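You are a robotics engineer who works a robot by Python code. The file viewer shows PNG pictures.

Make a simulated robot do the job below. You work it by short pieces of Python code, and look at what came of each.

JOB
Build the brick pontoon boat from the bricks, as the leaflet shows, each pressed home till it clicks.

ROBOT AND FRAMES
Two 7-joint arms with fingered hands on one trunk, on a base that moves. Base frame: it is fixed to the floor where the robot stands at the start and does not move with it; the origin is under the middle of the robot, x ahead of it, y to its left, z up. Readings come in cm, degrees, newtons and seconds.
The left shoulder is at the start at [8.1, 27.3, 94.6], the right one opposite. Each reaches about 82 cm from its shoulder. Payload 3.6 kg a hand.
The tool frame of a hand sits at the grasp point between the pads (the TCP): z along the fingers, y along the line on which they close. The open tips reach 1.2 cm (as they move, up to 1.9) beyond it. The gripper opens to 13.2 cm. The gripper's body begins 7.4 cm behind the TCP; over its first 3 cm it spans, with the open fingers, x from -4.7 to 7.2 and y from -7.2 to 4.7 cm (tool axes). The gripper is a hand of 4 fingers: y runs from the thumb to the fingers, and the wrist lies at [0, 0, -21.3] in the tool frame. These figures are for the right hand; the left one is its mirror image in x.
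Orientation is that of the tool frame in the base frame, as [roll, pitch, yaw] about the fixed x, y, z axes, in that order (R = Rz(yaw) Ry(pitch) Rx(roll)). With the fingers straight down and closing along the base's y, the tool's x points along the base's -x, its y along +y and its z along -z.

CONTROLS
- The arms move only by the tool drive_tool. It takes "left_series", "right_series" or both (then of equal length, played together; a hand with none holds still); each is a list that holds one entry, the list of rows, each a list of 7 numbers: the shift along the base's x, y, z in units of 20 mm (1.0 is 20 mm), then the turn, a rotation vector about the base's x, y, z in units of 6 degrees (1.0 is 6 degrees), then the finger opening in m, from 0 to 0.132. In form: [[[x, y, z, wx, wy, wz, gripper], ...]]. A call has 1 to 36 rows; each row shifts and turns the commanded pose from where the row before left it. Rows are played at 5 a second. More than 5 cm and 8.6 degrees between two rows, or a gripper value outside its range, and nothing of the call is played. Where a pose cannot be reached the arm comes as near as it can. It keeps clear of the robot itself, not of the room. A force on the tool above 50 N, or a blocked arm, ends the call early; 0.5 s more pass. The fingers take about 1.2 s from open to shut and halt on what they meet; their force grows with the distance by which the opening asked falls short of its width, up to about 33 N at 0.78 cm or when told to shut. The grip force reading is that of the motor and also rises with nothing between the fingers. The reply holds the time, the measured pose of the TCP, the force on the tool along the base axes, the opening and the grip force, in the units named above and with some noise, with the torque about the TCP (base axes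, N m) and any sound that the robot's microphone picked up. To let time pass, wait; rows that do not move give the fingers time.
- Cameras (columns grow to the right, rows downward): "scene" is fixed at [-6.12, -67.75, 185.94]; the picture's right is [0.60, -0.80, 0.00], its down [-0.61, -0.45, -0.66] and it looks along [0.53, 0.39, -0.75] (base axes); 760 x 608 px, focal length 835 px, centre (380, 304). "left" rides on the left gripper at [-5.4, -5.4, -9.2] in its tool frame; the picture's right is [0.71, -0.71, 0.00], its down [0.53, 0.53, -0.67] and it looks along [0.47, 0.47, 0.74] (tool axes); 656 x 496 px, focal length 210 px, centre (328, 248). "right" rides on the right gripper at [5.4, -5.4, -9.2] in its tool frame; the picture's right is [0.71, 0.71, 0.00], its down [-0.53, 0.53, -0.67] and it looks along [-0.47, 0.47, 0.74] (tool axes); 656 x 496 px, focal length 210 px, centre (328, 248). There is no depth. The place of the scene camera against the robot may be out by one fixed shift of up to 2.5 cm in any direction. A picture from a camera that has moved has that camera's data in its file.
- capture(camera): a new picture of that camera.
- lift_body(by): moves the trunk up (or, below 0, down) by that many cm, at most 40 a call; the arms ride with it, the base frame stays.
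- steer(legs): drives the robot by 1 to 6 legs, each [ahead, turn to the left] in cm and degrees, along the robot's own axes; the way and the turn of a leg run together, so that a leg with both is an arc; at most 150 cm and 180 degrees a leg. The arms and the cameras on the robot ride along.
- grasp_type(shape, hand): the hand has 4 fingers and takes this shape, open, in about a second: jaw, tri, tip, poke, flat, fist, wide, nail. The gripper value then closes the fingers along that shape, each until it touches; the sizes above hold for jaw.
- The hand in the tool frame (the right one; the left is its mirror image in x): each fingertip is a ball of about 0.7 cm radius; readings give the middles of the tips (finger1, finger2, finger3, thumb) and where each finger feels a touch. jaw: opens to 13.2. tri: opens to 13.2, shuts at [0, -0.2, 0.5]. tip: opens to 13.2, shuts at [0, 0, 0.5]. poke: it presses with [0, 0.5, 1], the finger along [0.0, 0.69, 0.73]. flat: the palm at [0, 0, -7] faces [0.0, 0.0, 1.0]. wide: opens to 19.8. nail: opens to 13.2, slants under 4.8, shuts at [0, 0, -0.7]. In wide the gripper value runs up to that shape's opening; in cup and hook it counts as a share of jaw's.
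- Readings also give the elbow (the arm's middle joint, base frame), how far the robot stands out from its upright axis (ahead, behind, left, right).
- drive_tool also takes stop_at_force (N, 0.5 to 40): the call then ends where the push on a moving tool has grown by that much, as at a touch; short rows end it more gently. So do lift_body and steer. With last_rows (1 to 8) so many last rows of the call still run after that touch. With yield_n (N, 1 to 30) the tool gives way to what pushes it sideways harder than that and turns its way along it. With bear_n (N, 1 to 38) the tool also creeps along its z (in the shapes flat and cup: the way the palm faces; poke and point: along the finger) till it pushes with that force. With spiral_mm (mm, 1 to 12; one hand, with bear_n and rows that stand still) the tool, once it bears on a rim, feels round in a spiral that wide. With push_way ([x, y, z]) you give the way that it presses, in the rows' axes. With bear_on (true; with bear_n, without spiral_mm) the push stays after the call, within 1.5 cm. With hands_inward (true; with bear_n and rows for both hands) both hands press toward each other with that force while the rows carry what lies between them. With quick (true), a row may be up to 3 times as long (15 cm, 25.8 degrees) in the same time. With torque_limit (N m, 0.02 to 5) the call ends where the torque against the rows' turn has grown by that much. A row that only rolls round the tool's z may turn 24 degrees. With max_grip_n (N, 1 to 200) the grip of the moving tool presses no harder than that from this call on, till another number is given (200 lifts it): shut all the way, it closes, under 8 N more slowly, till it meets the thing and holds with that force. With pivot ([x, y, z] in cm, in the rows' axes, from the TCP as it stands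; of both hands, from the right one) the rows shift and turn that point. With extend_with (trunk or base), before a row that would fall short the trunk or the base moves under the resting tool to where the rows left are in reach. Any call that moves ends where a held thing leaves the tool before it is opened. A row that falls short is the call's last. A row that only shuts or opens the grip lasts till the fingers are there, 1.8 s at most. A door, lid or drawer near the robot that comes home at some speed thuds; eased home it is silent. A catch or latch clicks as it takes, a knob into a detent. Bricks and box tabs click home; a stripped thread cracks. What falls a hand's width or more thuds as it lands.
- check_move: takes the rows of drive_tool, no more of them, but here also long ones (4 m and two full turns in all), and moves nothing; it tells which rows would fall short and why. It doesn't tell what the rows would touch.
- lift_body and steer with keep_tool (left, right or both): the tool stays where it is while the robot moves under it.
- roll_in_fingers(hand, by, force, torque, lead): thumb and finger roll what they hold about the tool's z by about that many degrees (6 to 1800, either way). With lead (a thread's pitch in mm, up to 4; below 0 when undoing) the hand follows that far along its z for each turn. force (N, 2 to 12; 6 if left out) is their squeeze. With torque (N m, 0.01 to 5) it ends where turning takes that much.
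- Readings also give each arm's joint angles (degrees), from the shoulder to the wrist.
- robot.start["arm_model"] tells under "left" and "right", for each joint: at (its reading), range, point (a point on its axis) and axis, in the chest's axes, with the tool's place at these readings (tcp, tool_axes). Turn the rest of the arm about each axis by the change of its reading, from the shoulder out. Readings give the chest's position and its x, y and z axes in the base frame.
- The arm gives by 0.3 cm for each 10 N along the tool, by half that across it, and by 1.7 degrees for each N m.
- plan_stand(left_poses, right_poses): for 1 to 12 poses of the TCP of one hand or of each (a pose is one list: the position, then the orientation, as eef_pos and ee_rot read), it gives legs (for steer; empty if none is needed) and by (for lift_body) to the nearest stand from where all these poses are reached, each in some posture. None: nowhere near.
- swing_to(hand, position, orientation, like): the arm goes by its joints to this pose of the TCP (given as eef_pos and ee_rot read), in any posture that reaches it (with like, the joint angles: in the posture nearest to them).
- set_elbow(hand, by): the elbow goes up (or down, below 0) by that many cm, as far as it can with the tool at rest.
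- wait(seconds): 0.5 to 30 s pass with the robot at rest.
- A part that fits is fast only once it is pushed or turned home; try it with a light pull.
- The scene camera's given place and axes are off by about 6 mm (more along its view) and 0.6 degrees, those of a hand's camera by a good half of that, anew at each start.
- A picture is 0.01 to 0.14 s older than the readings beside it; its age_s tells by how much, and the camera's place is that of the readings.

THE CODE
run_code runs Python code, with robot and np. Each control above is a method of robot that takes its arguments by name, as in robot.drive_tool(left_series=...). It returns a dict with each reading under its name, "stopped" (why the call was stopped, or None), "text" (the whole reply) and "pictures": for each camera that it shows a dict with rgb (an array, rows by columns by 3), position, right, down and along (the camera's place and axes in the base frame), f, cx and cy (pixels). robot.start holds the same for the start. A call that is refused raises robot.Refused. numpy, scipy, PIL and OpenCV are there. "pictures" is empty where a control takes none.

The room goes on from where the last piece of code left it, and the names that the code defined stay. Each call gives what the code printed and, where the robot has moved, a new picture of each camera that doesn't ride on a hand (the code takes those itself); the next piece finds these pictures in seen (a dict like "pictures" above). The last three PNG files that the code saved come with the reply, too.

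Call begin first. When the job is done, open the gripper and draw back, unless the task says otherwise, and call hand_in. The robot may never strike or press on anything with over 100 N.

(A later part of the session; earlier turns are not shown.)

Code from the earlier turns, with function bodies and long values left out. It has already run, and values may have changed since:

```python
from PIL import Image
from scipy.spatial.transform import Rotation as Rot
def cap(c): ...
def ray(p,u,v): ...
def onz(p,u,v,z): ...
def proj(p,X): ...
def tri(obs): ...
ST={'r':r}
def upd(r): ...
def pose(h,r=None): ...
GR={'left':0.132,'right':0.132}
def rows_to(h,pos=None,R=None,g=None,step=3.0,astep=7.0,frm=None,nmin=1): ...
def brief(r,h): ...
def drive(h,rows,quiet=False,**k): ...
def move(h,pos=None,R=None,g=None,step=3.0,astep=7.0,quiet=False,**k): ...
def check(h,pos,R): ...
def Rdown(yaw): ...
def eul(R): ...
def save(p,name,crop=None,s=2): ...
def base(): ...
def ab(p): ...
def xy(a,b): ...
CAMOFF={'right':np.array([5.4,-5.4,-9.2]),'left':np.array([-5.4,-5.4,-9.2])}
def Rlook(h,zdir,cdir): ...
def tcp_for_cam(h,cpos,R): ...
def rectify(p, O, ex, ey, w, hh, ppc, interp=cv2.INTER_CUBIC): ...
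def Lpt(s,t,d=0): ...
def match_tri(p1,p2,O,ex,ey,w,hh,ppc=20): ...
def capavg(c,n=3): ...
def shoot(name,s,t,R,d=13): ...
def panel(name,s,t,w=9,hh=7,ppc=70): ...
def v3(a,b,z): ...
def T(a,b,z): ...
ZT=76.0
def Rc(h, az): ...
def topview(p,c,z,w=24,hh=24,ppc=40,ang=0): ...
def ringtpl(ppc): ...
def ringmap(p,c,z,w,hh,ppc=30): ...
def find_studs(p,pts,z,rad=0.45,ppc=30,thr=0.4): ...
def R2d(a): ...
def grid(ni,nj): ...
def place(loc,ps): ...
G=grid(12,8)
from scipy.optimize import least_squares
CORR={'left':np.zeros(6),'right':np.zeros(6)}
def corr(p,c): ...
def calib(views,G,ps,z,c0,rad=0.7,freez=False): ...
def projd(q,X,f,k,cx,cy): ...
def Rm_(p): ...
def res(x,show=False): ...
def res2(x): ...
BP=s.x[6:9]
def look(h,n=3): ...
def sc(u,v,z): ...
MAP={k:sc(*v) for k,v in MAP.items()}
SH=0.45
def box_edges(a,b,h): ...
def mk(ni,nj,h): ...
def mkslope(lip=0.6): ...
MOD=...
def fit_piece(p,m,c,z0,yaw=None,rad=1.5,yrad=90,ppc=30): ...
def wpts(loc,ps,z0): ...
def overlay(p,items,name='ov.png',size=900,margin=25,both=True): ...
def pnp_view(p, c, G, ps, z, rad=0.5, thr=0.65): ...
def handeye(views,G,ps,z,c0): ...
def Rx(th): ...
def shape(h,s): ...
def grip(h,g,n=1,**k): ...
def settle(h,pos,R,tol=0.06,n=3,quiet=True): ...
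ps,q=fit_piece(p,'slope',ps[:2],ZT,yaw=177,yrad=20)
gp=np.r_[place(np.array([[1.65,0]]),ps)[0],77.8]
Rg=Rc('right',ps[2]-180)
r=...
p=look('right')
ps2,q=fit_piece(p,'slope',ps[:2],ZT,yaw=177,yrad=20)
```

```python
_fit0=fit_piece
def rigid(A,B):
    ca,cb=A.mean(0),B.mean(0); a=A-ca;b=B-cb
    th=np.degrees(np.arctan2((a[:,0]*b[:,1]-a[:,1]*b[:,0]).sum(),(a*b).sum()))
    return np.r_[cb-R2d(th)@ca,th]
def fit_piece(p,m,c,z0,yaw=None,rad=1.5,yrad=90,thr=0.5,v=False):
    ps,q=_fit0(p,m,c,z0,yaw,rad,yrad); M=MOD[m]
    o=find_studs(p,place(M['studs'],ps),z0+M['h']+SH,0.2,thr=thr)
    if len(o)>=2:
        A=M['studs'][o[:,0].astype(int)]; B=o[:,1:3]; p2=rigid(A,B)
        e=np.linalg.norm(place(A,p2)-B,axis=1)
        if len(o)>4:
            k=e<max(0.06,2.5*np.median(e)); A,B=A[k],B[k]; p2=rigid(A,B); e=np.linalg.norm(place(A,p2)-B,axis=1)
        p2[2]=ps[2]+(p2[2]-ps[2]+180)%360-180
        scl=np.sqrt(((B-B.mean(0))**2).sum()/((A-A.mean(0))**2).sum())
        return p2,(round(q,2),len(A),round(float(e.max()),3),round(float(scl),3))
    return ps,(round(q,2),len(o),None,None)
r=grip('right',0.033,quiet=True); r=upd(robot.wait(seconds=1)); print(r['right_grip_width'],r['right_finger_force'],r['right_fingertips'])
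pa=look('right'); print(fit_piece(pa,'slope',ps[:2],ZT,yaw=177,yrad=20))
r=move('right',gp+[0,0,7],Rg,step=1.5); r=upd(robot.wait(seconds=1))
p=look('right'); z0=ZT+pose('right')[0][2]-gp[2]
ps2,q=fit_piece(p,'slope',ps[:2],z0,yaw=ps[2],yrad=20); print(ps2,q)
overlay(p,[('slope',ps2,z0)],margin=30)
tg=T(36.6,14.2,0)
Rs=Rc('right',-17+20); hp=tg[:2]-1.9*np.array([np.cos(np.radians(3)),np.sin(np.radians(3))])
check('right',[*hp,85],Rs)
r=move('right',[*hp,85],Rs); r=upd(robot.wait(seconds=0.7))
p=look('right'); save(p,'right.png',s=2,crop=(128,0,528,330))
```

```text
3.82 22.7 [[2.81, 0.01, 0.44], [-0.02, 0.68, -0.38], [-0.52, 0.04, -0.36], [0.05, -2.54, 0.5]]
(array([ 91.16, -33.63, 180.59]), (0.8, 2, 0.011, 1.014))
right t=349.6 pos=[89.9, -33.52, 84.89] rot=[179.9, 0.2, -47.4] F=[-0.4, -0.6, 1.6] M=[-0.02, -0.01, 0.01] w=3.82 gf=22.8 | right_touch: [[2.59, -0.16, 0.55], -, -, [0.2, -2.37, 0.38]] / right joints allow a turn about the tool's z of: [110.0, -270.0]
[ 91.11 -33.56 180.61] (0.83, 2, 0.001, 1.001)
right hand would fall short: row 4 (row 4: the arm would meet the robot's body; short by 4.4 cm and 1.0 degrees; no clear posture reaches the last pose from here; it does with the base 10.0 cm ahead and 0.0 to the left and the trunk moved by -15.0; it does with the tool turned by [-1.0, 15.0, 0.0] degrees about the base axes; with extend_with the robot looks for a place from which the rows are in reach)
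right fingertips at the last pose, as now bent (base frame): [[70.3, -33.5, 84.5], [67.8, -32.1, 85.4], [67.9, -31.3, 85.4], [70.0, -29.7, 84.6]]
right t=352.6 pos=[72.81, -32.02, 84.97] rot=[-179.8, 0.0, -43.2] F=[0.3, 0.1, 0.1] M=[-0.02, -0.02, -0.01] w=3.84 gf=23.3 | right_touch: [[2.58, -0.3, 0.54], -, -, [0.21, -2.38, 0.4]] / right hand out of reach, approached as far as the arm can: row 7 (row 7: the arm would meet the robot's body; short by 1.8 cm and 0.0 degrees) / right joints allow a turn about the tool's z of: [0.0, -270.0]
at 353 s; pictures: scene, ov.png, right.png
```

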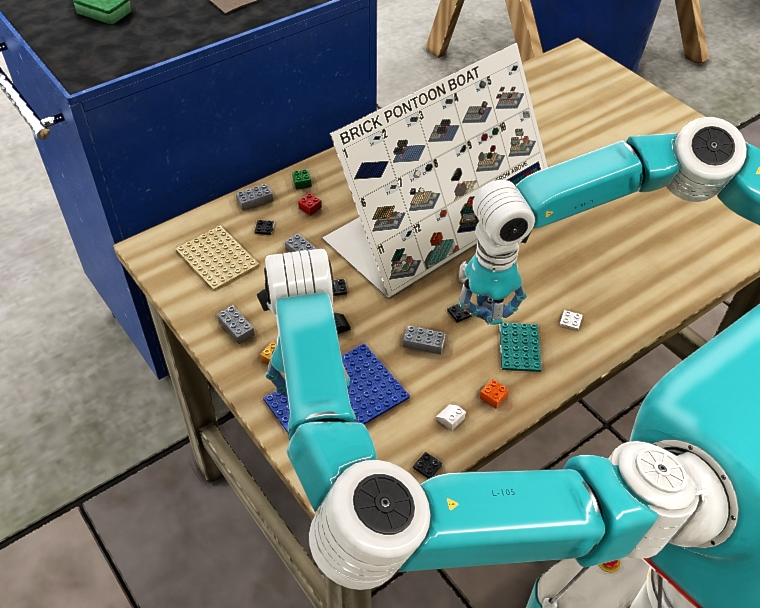

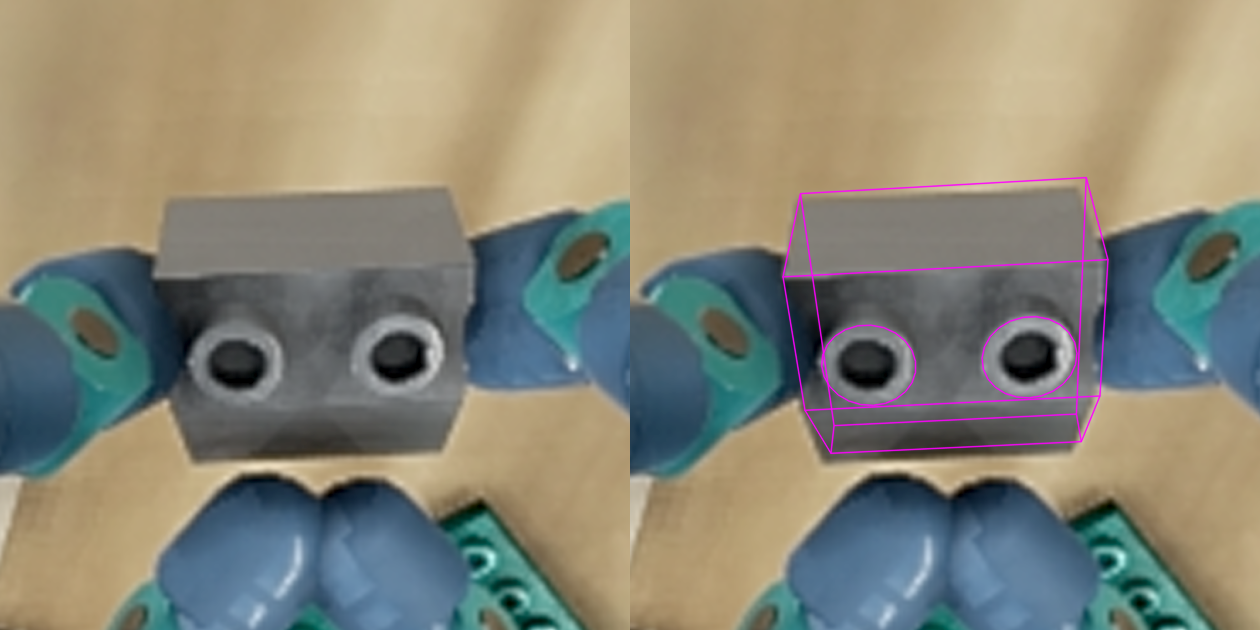

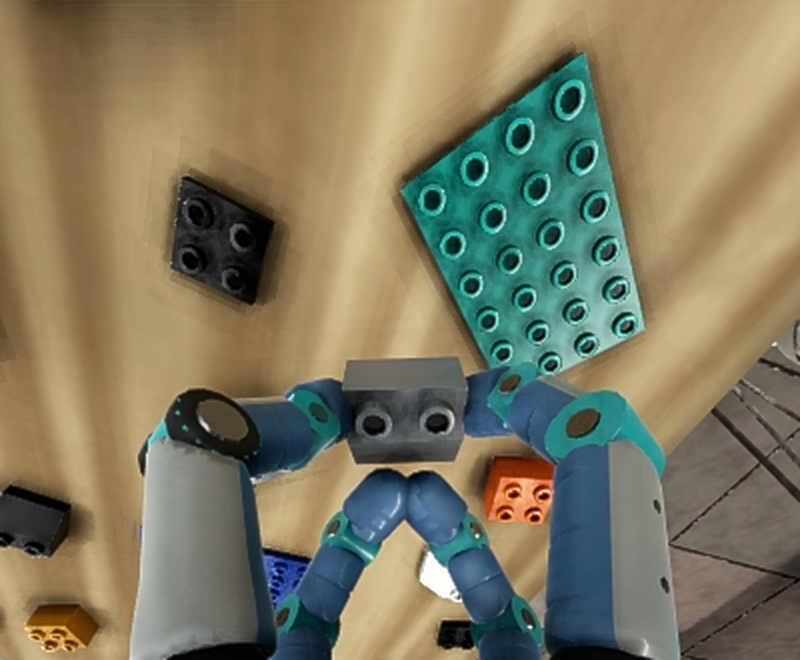

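```python
r=move('right',pose('right')[0]+[8,-2,2],None)
r=upd(robot.steer(legs=[[0,14]])); print(r['stopped'],base(),ab(base())); brief(r,'right')
check('right',[*hp,85],Rs); check('right',[*hp,77.8],Rs)
```

```text
right t=354.4 pos=[80.6, -34.0, 86.98] rot=[-179.8, 0.1, -43.2] F=[0.1, -0.4, -0.2] M=[0.0, 0.0, 0.02] w=3.84 gf=22.3 | right_touch: [[2.51, -0.28, 0.6], -, -, [0.15, -2.41, 0.37]] / right joints allow a turn about the tool's z of: [90.0, -270.0]
None [71.14, -79.91, 87.9] [ 51.58 -31.82]
right t=356.2 pos=[70.47, -33.1, 87.18] rot=[-179.8, 0.0, -29.1] F=[-0.3, -0.9, -0.5] M=[0.05, -0.01, -0.02] w=3.82 gf=21.2 | right_touch: [[2.49, -0.31, 0.56], -, -, [0.17, -2.4, 0.46]]
every row is in reach
right fingertips at the last pose, as now bent (base frame): [[70.3, -33.5, 84.4], [67.8, -32.2, 85.3], [67.9, -31.4, 85.3], [70.1, -29.7, 84.4]]
every row is in reach
right fingertips at the last pose, as now bent (base frame): [[70.3, -33.5, 77.2], [67.8, -32.2, 78.1], [67.9, -31.4, 78.1], [70.1, -29.7, 77.2]]
at 356 s; pictures: scene
```

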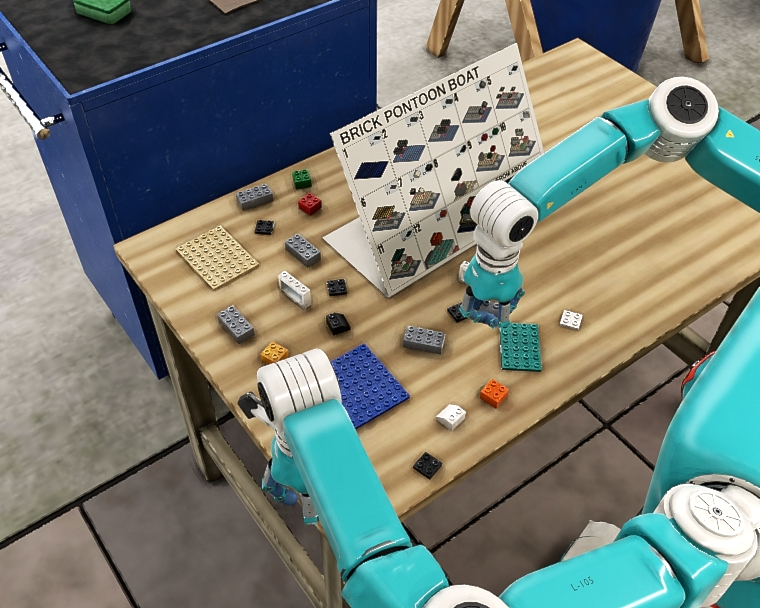

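```python
hp=np.array([64.3,-31.8]); Rs=Rc('right',-10)
r=move('right',[*hp,85],Rs); r=upd(robot.wait(seconds=0.7))
p=look('right')
Image.fromarray(topview(p,hp,77.5,24,24,30)).save('rect.png')
for nm,m in [('greyD','b24'),('orange','b22'),('bp4','p22')]:
    print(nm,fit_piece(p,m,MAP[nm],ZT))
```

```text
right t=357.7 pos=[64.52, -31.7, 84.96] rot=[-180.0, 0.2, -54.9] F=[-0.7, 0.6, 0.5] M=[-0.02, -0.02, 0.01] w=3.82 gf=21.2 | right_touch: [[2.45, -0.29, 0.59], -, -, [0.22, -2.5, 0.44]] / right joints allow a turn about the tool's z of: [50.0, -290.0]
greyD (array([ 67.76, -23.85, -67.59]), (0.82, 8, 0.011, 0.998))
orange (array([ 65.47, -38.71,  86.66]), (0.69, 4, 0.014, 1.006))
bp4 (array([ 76.87, -24.99, -24.62]), (0.25, 0, None, None))
at 358 s; pictures: scene, rect.png
```

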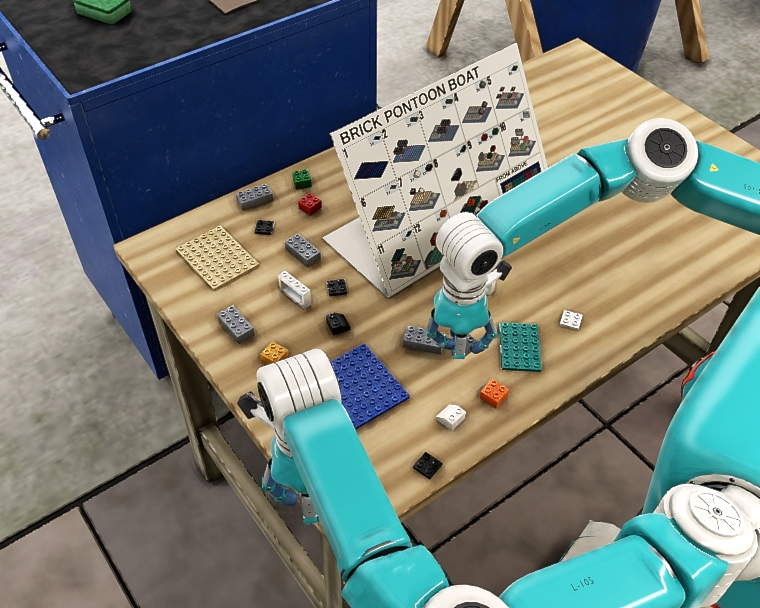

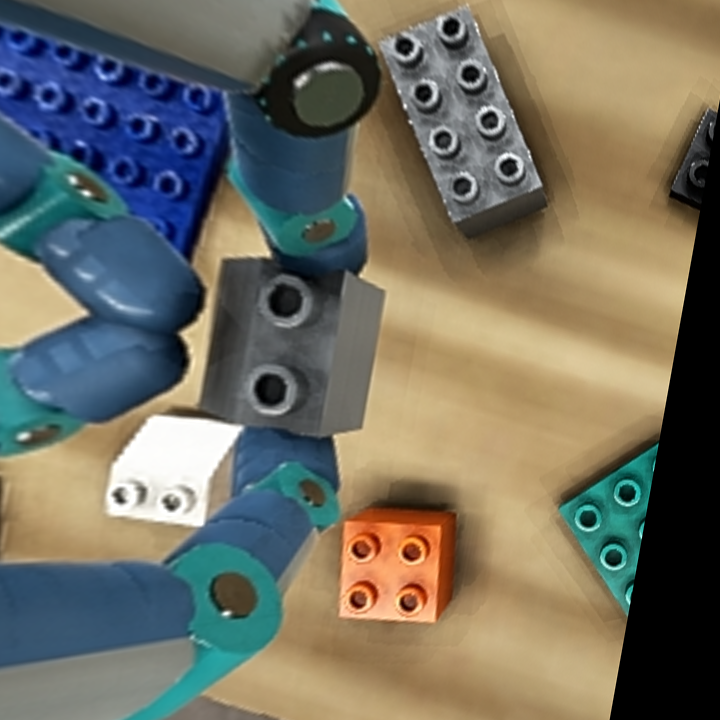

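```python
hp=np.array([63.9,-31.6])
r=move('right',[*hp,78.8],Rs,step=1.2,stop_at_force=4)
r=move('right',[*hp,77.2],Rs,step=0.15,stop_at_force=2)
r=grip('right',0.054); r=upd(robot.wait(seconds=0.5)); print(r['right_fingertips'])
r=move('right',pose('right')[0]+[0,0,5],None,step=1.0); r=upd(robot.wait(seconds=0.5))
p=look('right'); ps,q=fit_piece(p,'slope',hp+[1.3,-0.2],ZT,yaw=171,yrad=20); print(ps,q); MAP['slope1']=ps[:2]
overlay(p,[('slope',ps,ZT)],margin=40)
r=move('right',T(55,5,100),Rc('right',40),g=0.03)
```

```text
right t=361.4 pos=[63.59, -31.8, 78.55] rot=[-180.0, 0.2, -54.9] F=[-0.7, 0.2, 0.3] M=[0.01, 0.01, -0.01] w=3.82 gf=21.5 | right_touch: [[2.52, -0.32, 0.62], -, -, [0.18, -2.51, 0.43]] / right joints allow a turn about the tool's z of: [30.0, -290.0]
right t=363.8 pos=[63.88, -31.54, 77.77] rot=[179.9, -0.7, -55.3] F=[1.0, -0.6, 2.0] M=[-0.09, -0.07, 0.01] w=3.84 gf=22.7 STOP:stopped in row 10 (right hand): the force on the tool changed by as much as was asked; the commanded pose now lies on the row's line, as far along as the tool got | right_touch: [[2.49, -0.32, 0.62], -, -, [0.2, -2.39, 0.34]] / right joints allow a turn about the tool's z of: [30.0, -290.0] / stopped in row 10 (right hand): the force on the tool changed by as much as was asked; the commanded pose now lies on the row's line, as far along as the tool got
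right t=365.3 pos=[63.87, -31.56, 77.74] rot=[-179.9, -0.5, -55.4] F=[-0.5, 0.2, 0.4] M=[0.01, 0.03, -0.01] w=5.5 gf=0.0 | right_mean force: [0.24, 0.24, 0.98] / right joints allow a turn about the tool's z of: [30.0, -290.0]
[[3.32, 0.05, 0.51], [-0.05, 3.33, 0.51], [-3.26, -0.01, 0.53], [0.0, -3.41, 0.49]]
right t=367.3 pos=[63.99, -31.46, 82.73] rot=[180.0, -0.5, -55.5] F=[-0.3, 0.0, 0.2] M=[0.0, -0.01, 0.01] w=5.51 gf=0.0 | right joints allow a turn about the tool's z of: [40.0, -290.0]
[ 65.38 -31.88 169.76] (0.85, 2, 0.0, 1.0)
right t=370.4 pos=[84.86, -45.82, 99.78] rot=[-179.8, 0.2, -4.4] F=[-0.2, -0.5, -0.4] M=[-0.02, 0.02, -0.05] w=3.03 gf=0.0 | right joints allow a turn about the tool's z of: [120.0, -270.0]
at 370 s; pictures: scene, ov.png
```

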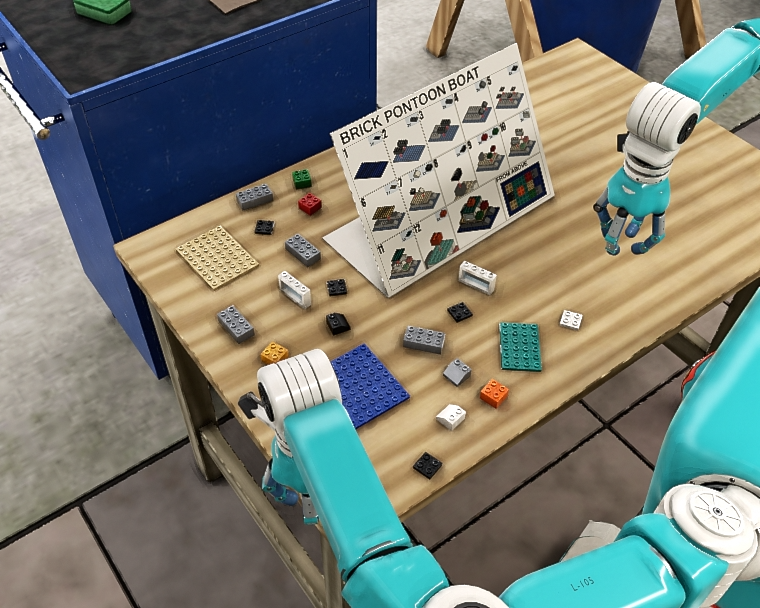

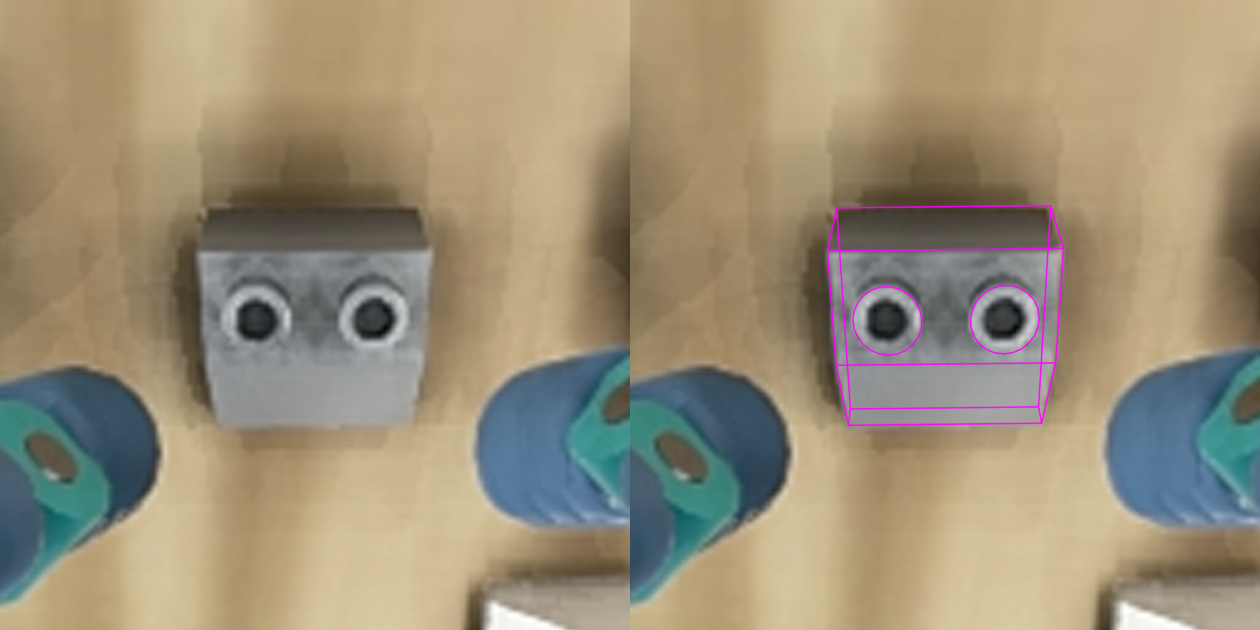

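```python
def rob(ahead,left,z):
    x,y,h=base(); return np.array([*(np.array([x,y])+R2d(h)@[ahead,left]),z])
hd=base()[2]
r=move('left',rob(38,22,102),Rc('left',hd-20),g=0.03)
r=move('right',rob(36,-22,102),Rc('right',hd+20))
r=upd(robot.steer(legs=[[-38,0]])); print(r['stopped'],base(),ab(base()))
r=upd(robot.steer(legs=[[0,163.1-base()[2]]])); print(r['stopped'],base(),ab(base()))
r=upd(robot.steer(legs=[[ab(base())[0]+30,0]])); print(r['stopped'],base(),ab(base()))
save(cap('left'),'left.png',s=1);save(cap('right'),'right.png',s=1)
```

```text
left t=372.6 pos=[50.66, -41.08, 101.98] rot=[-179.9, 0.3, -67.2] F=[0.1, 0.1, 0.1] M=[-0.02, 0.02, 0.0] w=2.97 gf=0.1 | left joints allow a turn about the tool's z of: [180.0, -180.0]
right t=375.0 pos=[94.69, -44.58, 102.15] rot=[180.0, 0.2, 63.2] F=[0.5, -0.2, -0.3] M=[0.0, 0.03, -0.01] w=3.03 gf=0.1 | right joints allow a turn about the tool's z of: [170.0, -190.0]
None [69.73, -117.58, 88.1] [ 61.16 -68.28]
None [71.6, -111.79, 163.0] [ 61.27 -62.19]
None [-16.41, -85.2, 163.6] [-30.67 -62.27]
at 387 s; pictures: scene, left.png, right.png
```

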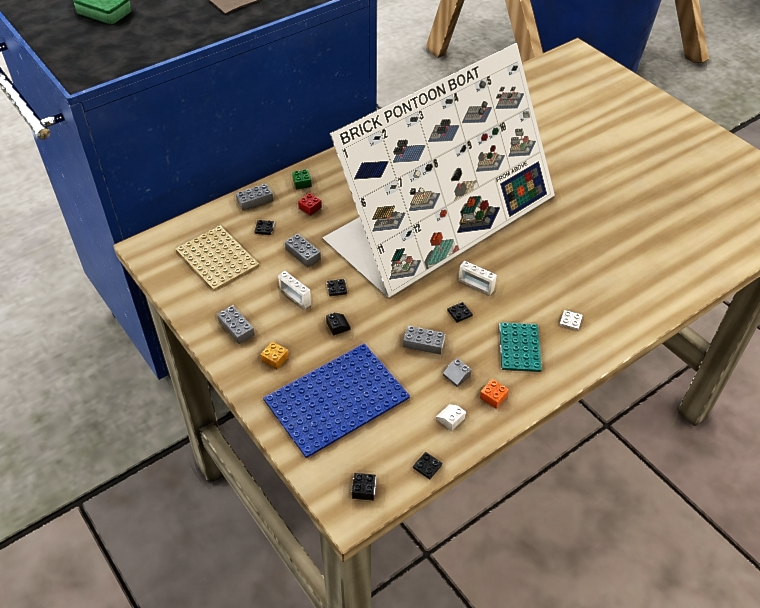

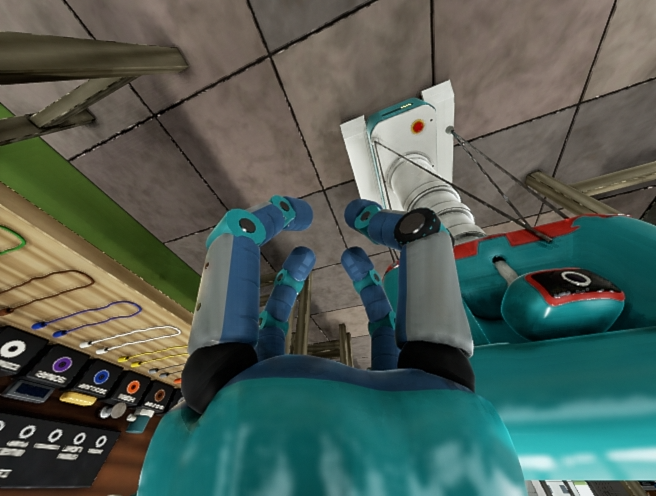

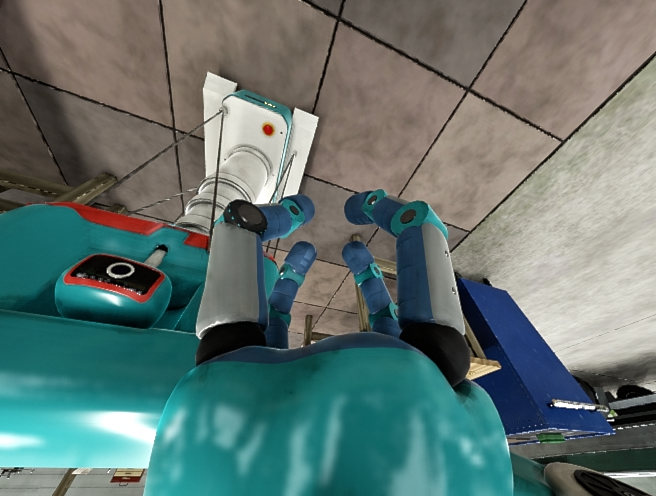

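```python
pl,pr=look('left',1),look('right',1)
def torob(X): x,y,h=base(); return R2d(-h)@(np.array(X[:2])-[x,y])
print('leg',ab(onz(pl,185,60,0)),'edge',[ab(onz(pl,u,v,76)) for u,v in [(0,183),(100,262),(185,325)]])
for a,b in [((340,124),(320,117)),((449,80),(207,72)),((421,92),(238,84))]:
    X,e=tri([(pl,*a),(pr,*b)]); print(torob(X),X[2],e)
X,e=tri([(pl,417,127),(pr,268,129)]); print(torob(X),X[2],e)
print('leg own',ab(onz(pr,105,178,0)), ST['r']['stands out'])
```

```text
leg [ -96.06 -135.53] edge [array([ -80.78, -142.33]), array([ -60.95, -145.87]), array([ -30.51, -149.52])]
[167.01   2.17] 761.4090015167016 [array([-1.5, -2.4]), array([0., 3.])]
[35.35  0.22] 63.24974844885823 [array([0.1, 3.8]), array([ 0.2, -3.9])]
[32.12 -0.07] 46.307030200379145 [array([0.1, 1.5]), array([ 0.2, -1.5])]
[17.58 -4.77] 23.651202226584093 [array([-0. , -0.1]), array([-0.,  0.])]
leg own [  13.42 -142.34] [48.0, 26.1, 54.3, 54.5]
at 387 s; pictures: none, as the robot has not moved
```

```python
for a,b in [((340,124),(207,72)),((449,80),(320,117)),((364,117),(238,84)),((421,92),(297,107))]:
    X,e=tri([(pl,*a),(pr,*b)]); print(torob(X),X[2],e)
r=upd(robot.steer(legs=[[0,253.1-base()[2]]])); print(r['stopped'],base(),ab(base()))
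```

```text
[25.28 21.9 ] 9.56434040450791 [array([0.2, 0.6]), array([ 0.1, -0.8])]
[ 24.63 -22.49] 6.651045309998659 [array([-0. , -0.2]), array([-0.1,  0.2])]
[24.4  11.51] 7.249724352799315 [array([-0.2, -1. ]), array([-0.2,  1.1])]
[ 24.58 -12.18] 6.111828471197881 [array([-0. , -0.8]), array([-0.2,  0.7])]
None [-23.22, -83.76, -105.9] [-37.6  -62.87]
at 392 s; pictures: scene
```

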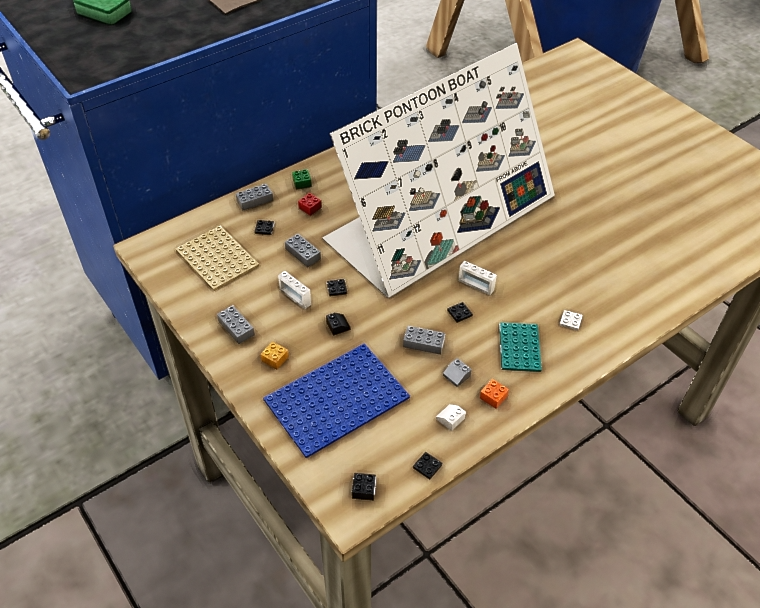

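```python
r=upd(robot.steer(legs=[[0,-7.5]])); print(r['stopped'],base(),ab(base()))
r=upd(robot.steer(legs=[[-50,0]])); print(r['stopped'],base(),ab(base()))
r=upd(robot.steer(legs=[[0,-106.9-base()[2]]])); print(r['stopped'],base(),ab(base()))
r=upd(robot.steer(legs=[[-25,0]])); print(r['stopped'],base(),ab(base()),r['left_elbow'])
```

```text
None [-22.73, -83.91, -113.0] [-37.09 -62.87]
None [-3.0, -37.84, -112.9] [-31.57 -13.06]
None [-3.46, -38.06, -106.8] [-31.95 -13.4 ]
None [3.85, -13.83, -106.4] [-31.98  11.91] [42.88, -51.69, 117.67]
at 400 s; pictures: scene
```

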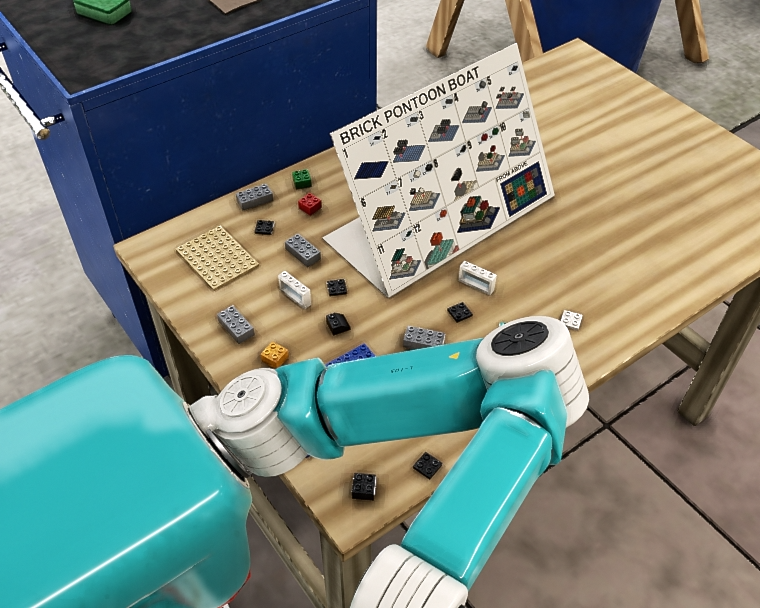

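```python
r=upd(robot.steer(legs=[[-44,0]])); print(r['stopped'],base(),ab(base()),ab(r['left_elbow']),r['left_joint angles'])
r=move('left',T(10,22,92),Rc('left',-107)); print(r['left_joint angles'],ab(r['left_elbow']),r['left_elbow'][2])
def chk(h,pos,R):
    r=robot.check_move(**{h+'_series':[[[float(x) for x in row] for row in rows_to(h,pos,R,step=6,astep=12)]]})
    return r['text'].split('\n')[0][:230]
for k in ['greyA','greyB','greyC','greyD','slope1','slope2','bp3','bp4','tan','green']:
    print(k,chk('left',[*MAP[k],78],Rc('left',-107)))
```

```text
None [16.31, 29.15, -106.5] [-32.52  56.65] [16.09 31.41] [112.7, 73.0, -72.3, 115.0, -59.6, 97.9, 4.2]
left t=404.6 pos=[46.9, -16.49, 91.84] rot=[-179.8, -0.1, 117.9] F=[-0.4, 0.8, -0.5] M=[-0.02, -0.05, -0.02] w=2.97 gf=0.0 | left joints allow a turn about the tool's z of: [160.0, -180.0]
[92.2, 107.4, -76.8, 124.0, -70.4, 87.9, -9.1] [24.79 46.89] 113.32
greyA left hand would fall short: row 3, 4, 5 (row 3: joint 4 at its end (1 is at the shoulder); short by 0.6 cm and 0.0 degrees; the last pose is in reach with the trunk moved by 10.0 cm; with extend_with the robot looks for a place fr
greyB every row is in reach
greyC left hand would fall short: row 4, 5, 6, 7, 8, 9 (row 4: joint 2, 4 at its end (1 is at the shoulder); short by 4.0 cm and 0.0 degrees; another posture of the arm reaches the last pose; with extend_with the robot looks for a place
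greyD every row is in reach
slope1 every row is in reach
slope2 every row is in reach
bp3 every row is in reach
bp4 every row is in reach
tan left hand would fall short: row 3, 4, 5, 6, 7 (row 3: joint 1, 4 at its end (1 is at the shoulder); short by 1.0 cm and 0.0 degrees; the last pose is in reach with the trunk moved by 10.0 cm; with extend_with the robot looks for a
green every row is in reach
at 405 s; pictures: scene
```

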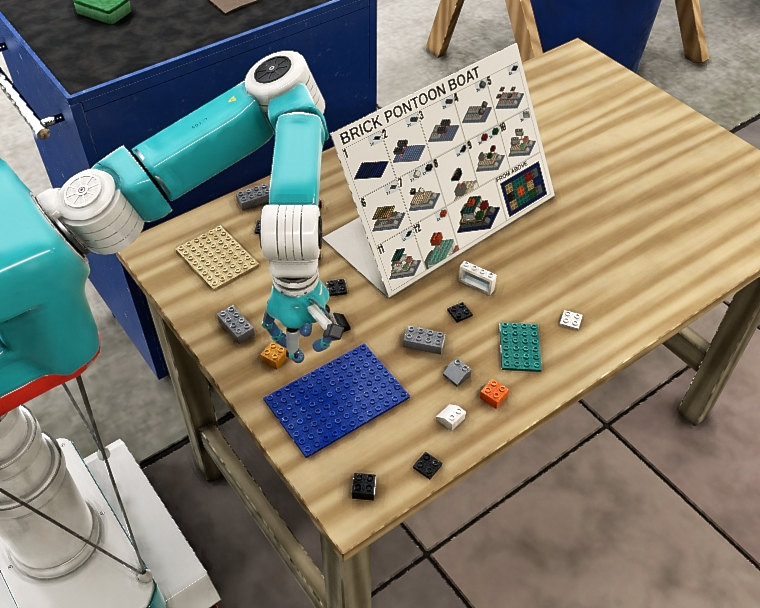

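```python
LQ=np.array([Lpt(s,t) for s in np.linspace(-0.5,42.5,44) for t in np.linspace(0,31.5,22)])
def armclr(r=None,h='left'):
    r=r or ST['r']; p,R=pose(h,r); w=p+R.apply([0,0,-21.3]); e=np.array(r[h+'_elbow'])
    ax=np.array(r['chest axes']); sh=np.array(r['chest position'])+ax[0]*3.6+ax[1]*(27.3 if h=='left' else -27.3)+ax[2]*3.1
    cam=p+R.apply(CAMOFF[h]); out=[]
    for a,b,rad in [(sh,e,7),(e,w,6),(w,p,5),(cam,cam,3)]:
        P=a+(b-a)*np.linspace(0,1,15)[:,None]; out.append(np.linalg.norm(P[:,None]-LQ[None],axis=2).min()-rad)
    return np.round(out,1)
r=upd(robot.lift_body(by=10)); print(r['left_eef_pos'],r['left_elbow'],r['chest position'],armclr())
CAL2=[]
for az,a,b,z in [(-107,14,22,85),(-107,20,24,84),(-107,8,22,84),(-17,14,20,82),(163,14,20,82)]:
    r=move('left',T(a,b,max(z,85)),Rc('left',az),g=0.132,astep=8,quiet=True)
    r=move('left',T(a,b,z),Rc('left',az),quiet=True)
    r=upd(robot.wait(seconds=0.7)); print(r['left_eef_pos'],T(a,b,z),r['left_joint angles'],armclr())
    CAL2.append(capavg('left',3))
r=move('left',T(14,20,88),None,quiet=True)
c,BP2=handeye(CAL2,G,BP,77.09,CORR['left']); print(CORR['left'],BP)
```

```text
[46.8, -16.64, 101.81] [68.68, 2.48, 120.82] [16.09, 27.97, 111.62] [11.6 12.6 26.9 37.4]
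[50.81, -17.44, 84.81] [ 50.78 -17.51  85.  ] [41.1, 97.6, -55.5, 118.0, -89.7, 69.6, -12.2] [ 7.2  8.2 18.3 28. ]
[57.02, -17.19, 83.95] [ 57.1  -17.33  84.  ] [35.2, 104.5, -57.1, 113.4, -85.4, 61.8, -24.2] [ 9.3  9.  12.3 22.8]
[45.04, -15.72, 83.85] [ 45.04 -15.77  84.  ] [42.0, 90.1, -53.9, 124.0, -96.0, 74.0, -0.1] [ 5.6  6.6 23.3 31.7]
[50.01, -19.41, 82.04] [ 50.2  -19.42  82.  ] [38.2, 90.0, -54.2, 112.2, -95.0, 70.4, 77.2] [ 5.1  6.1 18.8 18.7]
[50.29, -19.31, 82.1] [ 50.2  -19.42  82.  ] [40.3, 91.4, -56.4, 112.8, -94.0, 69.5, -102.2] [ 5.6  6.6 18.5 29.3]
[-0.07 -0.16 -0.13  0.52  0.05 -0.17] 89 0.08
[ 0.03 -0.26 -0.22  0.45 -0.02 -0.05] 81 0.09
[ 0.08 -0.19 -0.12  0.53 -0.15 -0.26] 79 0.09
[-0.19 -0.18 -0.19  0.28  0.04 -0.11] 92 0.09
[ 0.04 -0.27 -0.2   0.17 -0.21 -0.22] 92 0.08
[0.07 0.   0.  ] [-0.14  0.11  0.08]
[-0.06 -0.09  0.  ] [-0.07  0.12 -0.05]
[-0.07  0.03 -0.03] [-0.21 -0.09  0.02]
[0.02 0.05 0.04] [-0.07  0.1   0.04]
[ 0.04  0.   -0.02] [-0.22 -0.12 -0.05]
[ -0.06  -0.24  -0.2    0.35  -0.03  -0.17  50.5  -19.33 -18.34]
[ 0.   -0.22 -0.14  0.33 -0.06 -0.15] [ 50.47 -19.23 -18.37]
at 427 s; pictures: scene
```

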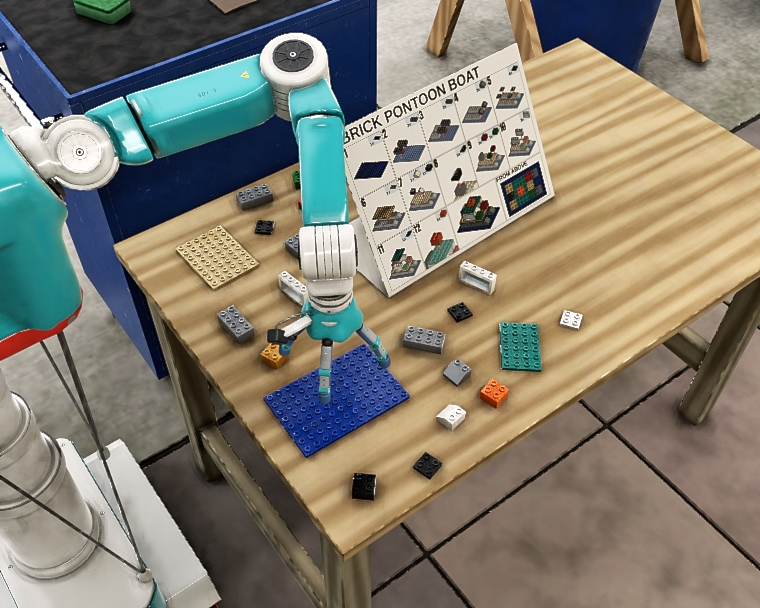

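```python
CORR['left']=(CORR['left']+c)/2; BP=BP2
print(ST['r']['left_elbow'],armclr())
r=upd(robot.set_elbow(hand='left',by=8)); print(r['left_elbow'],armclr(),r['left_joint angles'])
r=move('left',T(14,20,84),Rc('left',-107),astep=8,quiet=True)
r=move('left',T(14,20,80.5),Rc('left',-107),step=1,quiet=True); r=upd(robot.wait(seconds=1)); print(r['left_elbow'],armclr(),r['left_joint angles'])
def vis_pos():
    p=cap('left'); c,n,e=pnp_view(p,CORR['left'],G,BP,77.09); q=corr(p,c); q0=corr(p,CORR['left'])
    tp=pose('left')[0]; X=tp-[0,0,2]
    Xc=Rm_(q0).inv().apply(X-q0['position']); return Rm_(q).apply(Xc)+q['position']+[0,0,2]
v0=vis_pos(); m0=pose('left')[0]; tot=np.zeros(3); print(v0-m0)
for d in [(0.1,0,0),(0.1,0,0),(-0.1,0,0),(-0.1,0,0),(0,0.05,0),(0,0.05,0),(0,-0.2,0),(0,0.1,0),(0,0,-0.5),(0,0,-0.5),(0,0,1)]:
    d=np.array(d); tot+=d
    r1=drive('left',[[*(d/2),0,0,0,GR['left']]],quiet=True); r=upd(robot.wait(seconds=0.6))
    print('cmd',tot,'read0',np.array(r1['left_eef_pos'])-m0,'read',pose('left')[0]-m0,'vis',vis_pos()-v0)
```

```text
[68.83, 1.32, 116.41] [ 7.6  8.6 20.6 31.3]
[66.15, -0.55, 124.13] [15.8 16.6 20.6 31.3] [109.8, 95.4, -129.9, 114.9, -80.9, 58.3, -105.1]
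[65.16, -2.91, 120.91] [14.  14.8 18.3 27.7] [91.5, 90.1, -122.0, 112.1, -87.6, 49.3, -11.6]
[-0.01 -0.11  0.12]
cmd [0.1 0.  0. ] read0 [ 0.07  0.01 -0.01] read [ 0.08  0.02 -0.01] vis [ 0.03 -0.03 -0.11]
cmd [0.2 0.  0. ] read0 [ 0.26 -0.12  0.05] read [ 0.25 -0.12  0.07] vis [ 0.3  -0.07 -0.02]
cmd [0.1 0.  0. ] read0 [ 0.07 -0.12  0.11] read [ 0.05 -0.13  0.12] vis [-0.04 -0.25 -0.04]
cmd [0. 0. 0.] read0 [ 0.03 -0.03 -0.05] read [ 0.03 -0.04 -0.03] vis [ 0.15  0.   -0.13]
cmd [0.   0.05 0.  ] read0 [ 0.03 -0.04 -0.03] read [ 0.03 -0.03 -0.04] vis [ 0.16  0.02 -0.14]
cmd [0.  0.1 0. ] read0 [-0.02 -0.06 -0.02] read [-0.02 -0.07 -0.01] vis [-0.01 -0.08 -0.07]
cmd [ 0.  -0.1  0. ] read0 [-0.04 -0.17 -0.04] read [-0.04 -0.17 -0.06] vis [-0.08 -0.14 -0.32]
cmd [0. 0. 0.] read0 [-0.08 -0.02 -0.04] read [-0.08 -0.03 -0.03] vis [-0.06 -0.03 -0.17]
cmd [ 0.   0.  -0.5] read0 [-0.08  0.03 -0.47] read [-0.04  0.06 -0.45] vis [-0.1   0.07 -0.45]
cmd [ 0.  0. -1.] read0 [-0.01 -0.07 -0.97] read [ 0.   -0.06 -0.97] vis [-0.02  0.02 -0.93]
cmd [0. 0. 0.] read0 [-0.11  0.04  0.17] read [-0.12  0.03  0.15] vis [ 0.01  0.15 -0.01]
at 446 s; pictures: scene
```

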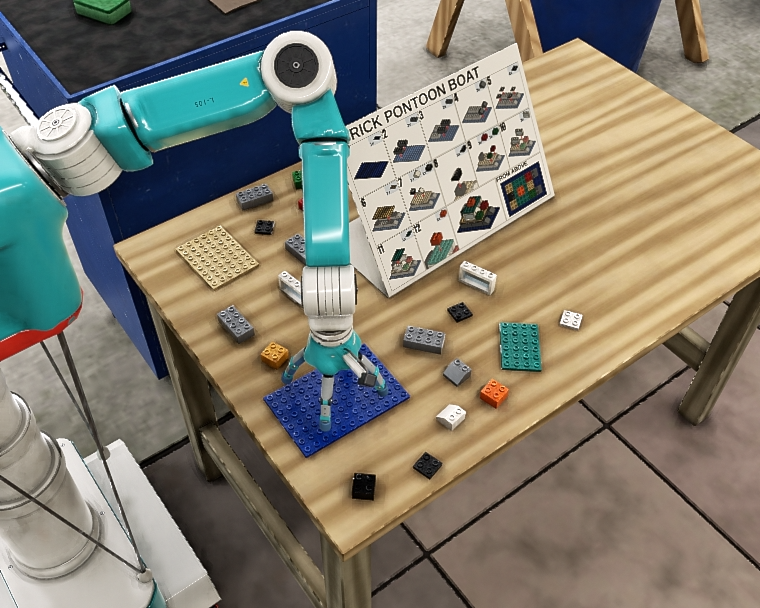

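```python
XC=np.array([0,-0.44-1.34,11.9+1.48])
def vis_pos():
    p=cap('left'); c,n,e=pnp_view(p,CORR['left'],G,BP,77.09); q=corr(p,c)
    return Rm_(q).apply(XC)+q['position'],Rm_(q)
v0,Rv0=vis_pos(); m0=pose('left')[0]; tot=np.zeros(3)
np.set_printoptions(precision=3)
for d in [(0,0,0),(0.1,0,0),(0.1,0,0),(-0.1,0,0),(-0.1,0,0),(0,0.05,0),(0,0.05,0),(0,-0.2,0),(0,0.1,0),(0,0,-0.5),(0,0,-0.5),(0,0,1),(0,0,0)]:
    d=np.array(d); tot+=d
    r1=drive('left',[[*(d/2),0,0,0,GR['left']]],quiet=True); r=upd(robot.wait(seconds=0.6)); v,Rv=vis_pos()
    print('cmd',tot,'read',pose('left')[0]-m0,'vis',v-v0,np.degrees((Rv*Rv0.inv()).as_rotvec()).round(2))
np.set_printoptions(precision=2)
```

```text
cmd [0. 0. 0.] read [ 0.    0.01 -0.01] vis [-0.003  0.006 -0.006] [ 0.01  0.   -0.  ]
cmd [0.1 0.  0. ] read [ 0.08 -0.14 -0.14] vis [ 0.159 -0.004 -0.047] [-0.    0.02  0.01]
cmd [0.2 0.  0. ] read [ 0.25 -0.18 -0.13] vis [ 0.225 -0.011 -0.017] [-0.03  0.01  0.03]
cmd [0.1 0.  0. ] read [ 0.24 -0.18 -0.13] vis [ 0.222 -0.009 -0.02 ] [-0.02  0.04  0.02]
cmd [0. 0. 0.] read [-0.04 -0.08 -0.18] vis [ 0.038 -0.003 -0.047] [0.01 0.02 0.02]
cmd [0.   0.05 0.  ] read [-0.03 -0.08 -0.19] vis [ 0.043 -0.003 -0.049] [0.   0.01 0.02]
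cmd [0.  0.1 0. ] read [ 0.    0.08 -0.1 ] vis [ 0.048  0.072 -0.023] [-0.04  0.02  0.02]
cmd [ 0.  -0.1  0. ] read [ 0.01 -0.13 -0.19] vis [ 0.046 -0.147 -0.087] [ 0.01  0.   -0.  ]
cmd [0. 0. 0.] read [-0.06 -0.06 -0.19] vis [ 0.055 -0.072 -0.063] [-0.01  0.04  0.02]
cmd [ 0.   0.  -0.5] read [ 0.03 -0.15 -0.72] vis [ 0.045 -0.027 -0.566] [-0.03  0.01 -0.  ]
cmd [ 0.  0. -1.] read [-0.04 -0.14 -1.21] vis [ 0.037 -0.006 -1.068] [ 0.01 -0.01  0.01]
cmd [0. 0. 0.] read [ 0.04 -0.03 -0.32] vis [ 0.016  0.013 -0.113] [0.02 0.03 0.03]
cmd [0. 0. 0.] read [ 0.04 -0.03 -0.32] vis [ 0.014  0.016 -0.114] [0.01 0.04 0.01]
at 460 s; pictures: scene
```

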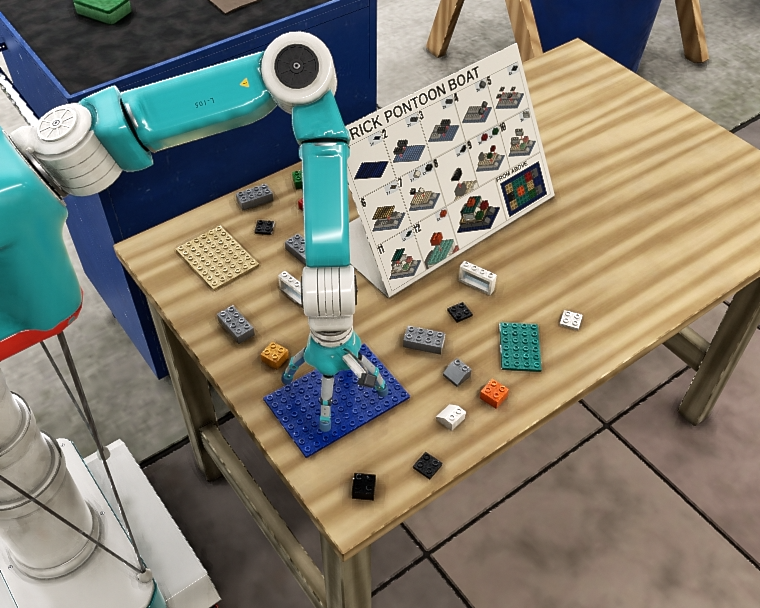

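```python
H='left'; ZB=ZT+0.64
def cell(i,j,yaw=0): return np.array([(i-6)*1.6,(j-4)*1.6,yaw],float)
PLAN={'g1':('b24',cell(3,2),0),'g2':('b24',cell(3,6),0),'g3':('b24',cell(7,2),0),'g4':('b24',cell(7,6),0),
 's1':('slope',cell(10,2),0),'s2':('slope',cell(10,6),0),
 'p1':('p22',cell(2,2),1.92),'p2':('p22',cell(2,6),1.92),'p3':('p22',cell(8,2),1.92),'p4':('p22',cell(8,6),1.92),
 'tan':('tan',cell(5,4),2.56),'ws':('slope',cell(6,4),3.2),'bk':('b22',cell(2,4),3.2),'bs':('slope',cell(2,4,180),5.12),
 'red':('b22',cell(8,6),3.2),'green':('b22',cell(8,2),3.2),'w1':('win',cell(5,1.5),3.2),'w2':('win',cell(5,6.5),3.2),
 'teal':('teal',cell(5,4),7.04),'orange':('b22',cell(5,4),7.68),'blue':('blue',cell(6,4),-0.64)}
BUILT=['blue']
def witem(k):
    m,c,z=PLAN[k]; return (m,np.r_[place(c[None,:2],BP)[0],BP[2]+c[2]],ZB+z)
def hits(o,X,item,top=0.0,grow=0.0):
    m,ps,z0=item; M=MOD[m]; Ri=R2d(-ps[2])
    f=lambda P:np.concatenate([(P[...,:2]-ps[:2])@Ri.T,P[...,2:]-z0],-1)
    o=f(np.array(o)); d=f(X)-o; lo=np.array([-M['ni']*.8-grow,-M['nj']*.8-grow,0]); hi=np.array([M['ni']*.8+grow,M['nj']*.8+grow,M['h']+top])
    d=np.where(np.abs(d)<1e-9,1e-9,d); t1=(lo-o)/d; t2=(hi-o)/d
    tn=np.minimum(t1,t2).max(-1); tf=np.maximum(t1,t2).min(-1)
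    return (tn<tf)&(tn<0.999)&(tf>0)
def vis_studs(p,held=None):
    items=[witem(k) for k in BUILT]; out=[]
    for k,it in enumerate(items):
        M=MOD[it[0]]; X=wpts(np.c_[M['studs'],np.full(len(M['studs']),M['h']+SH)],it[1],it[2]); ok=np.ones(len(X),bool)
        for off in [(.5,0,0),(-.5,0,0),(0,.5,0),(0,-.5,0)]:
            for k2,it2 in enumerate(items):
                if k2!=k: ok&=~hits(p['position'],X+off,it2,0.0)
            if held is not None: ok&=~hits(p['position'],X+off,held,0.2,0.15)
        uv=proj(p,X); ok&=(uv[:,0]>15)&(uv[:,0]<640)&(uv[:,1]>12)&(uv[:,1]<350)
        v=X-p['position']; ok&=np.hypot(v[:,0],v[:,1])<-v[:,2]*1.5
        out+=list(X[ok])
    return np.array(out)
def locate(p,held=None,thr=0.68,rad=0.5,v=False):
    # p: calibrated picture; returns picture with pose fitted to the built model
    c=np.zeros(6); X0=vis_studs(p,held)
    for it in range(3):
        q=corr(p,c); W=[];UV=[]
        for z in np.unique(X0[:,2].round(2)):
            X=X0[np.abs(X0[:,2]-z)<0.01]; o=find_studs(q,X,z,rad if it==0 else 0.25,thr=thr)
            if len(o): W.append(X[o[:,0].astype(int)]); UV.append(proj(q,np.c_[o[:,1:3],np.full(len(o),z)]))
        W=np.concatenate(W);UV=np.concatenate(UV)
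        s=least_squares(lambda x:np.r_[(proj(corr(p,x),W)-UV).ravel(),x[:3]*0.1,x[3:]*0.15],c,loss='cauchy',f_scale=1.0 if it==0 else 0.25); c=s.x
    q=corr(p,c); e=np.linalg.norm(proj(q,W)-UV,axis=1)
    q['info']=(int((e<0.5).sum()),len(W),round(float(np.median(e)),2)); q['used']=W[e<0.5]
    # where the plate is, by the readings
    f=lambda X:Rm_(p).apply(Rm_(q).inv().apply(X-q['position']))+p['position']
    c0=f(np.array([BP[0],BP[1],ZB])); dw=np.degrees((Rm_(p)*Rm_(q).inv()).as_rotvec())
    q['bp']=np.array([c0[0],c0[1],BP[2]+dw[2]]); q['dz']=c0[2]-ZB; q['tilt']=dw[:2]
    return q
def hover(pos,R,g=None,zsafe=None,quiet=True):
    p0=pose(H)[0]; pos=np.array(pos,float); zs=max(zsafe or ZSAFE,pos[2])
    rows=[];cur=pose(H)
    far=np.linalg.norm(p0[:2]-pos[:2])>1.0 or np.degrees((R*cur[1].inv()).magnitude())>5
    if far:
        if p0[2]<zs-0.3: up=np.r_[p0[:2],zs]; rows+=rows_to(H,up,None,step=2,frm=cur); cur=(up,cur[1])
        top=np.r_[pos[:2],zs]
        # turn by the way that keeps joint 7 in range
        dy=np.degrees((R*cur[1].inv()).as_rotvec())[2]; j7=ST['r'][H+'_joint angles'][6]
        if abs(j7+dy)>175 and abs(dy)>60:
            dy-=360*np.sign(dy); mid=Rot.from_euler('z',dy/2,degrees=True)*cur[1]; pm=(cur[0]+top)/2
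            rows+=rows_to(H,pm,mid,g,astep=8,frm=cur); cur=(pm,mid)
        rows+=rows_to(H,top,R,g,astep=8,frm=cur); cur=(top,R)
    rows+=rows_to(H,pos,R,g,step=1.5,frm=cur)
    r=drive(H,rows,quiet=True)
    if 'out of reach' in r['text']: brief(r,H)
    r=upd(robot.wait(seconds=0.6))
    if not quiet: print('at',r[H+'_eef_pos'],'want',pos,r[H+'_joint angles'],'clr',armclr())
    return r
ZSAFE=86
print(chk(H,[*MAP['greyB'],82],Rc(H,-107)))
r=hover([*MAP['greyB'],86],Rc(H,-107),g=0.07,quiet=False)
p=look(H); 
for nm,m in [('greyB','b24'),('win1','win'),('bp2','p22'),('bp3','p22'),('red','b22')]: print(nm,MAP[nm],fit_piece(p,m,MAP[nm],ZT))
save(p,'left.png',s=2,crop=(78,0,578,330))
```

```text
every row is in reach
at [71.89, 5.79, 86.34] want [71.9   5.81 86.  ] [58.6, 146.9, -113.5, 126.6, -77.3, 41.0, -66.8] clr [26.8  0.9  0.9  2.7]
greyB [71.9   5.81] (array([71.85,  5.55, 79.74]), (0.83, 8, 0.015, 1.005))
win1 [63.54  0.19] (array([62.97, -0.25, 82.8 ]), (0.7, 3, 0.003, 0.999))
bp2 [68.78 -4.51] (array([70.  , -3.56, 48.19]), (0.41, 1, None, None))
bp3 [72.66 15.9 ] (array([ 72.6 ,  15.6 , -58.52]), (0.66, 4, 0.017, 1.005))
red [82.36 12.6 ] (array([82.16, 12.46, -4.26]), (0.73, 4, 0.018, 0.999))
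at 465 s; pictures: scene, left.png
```

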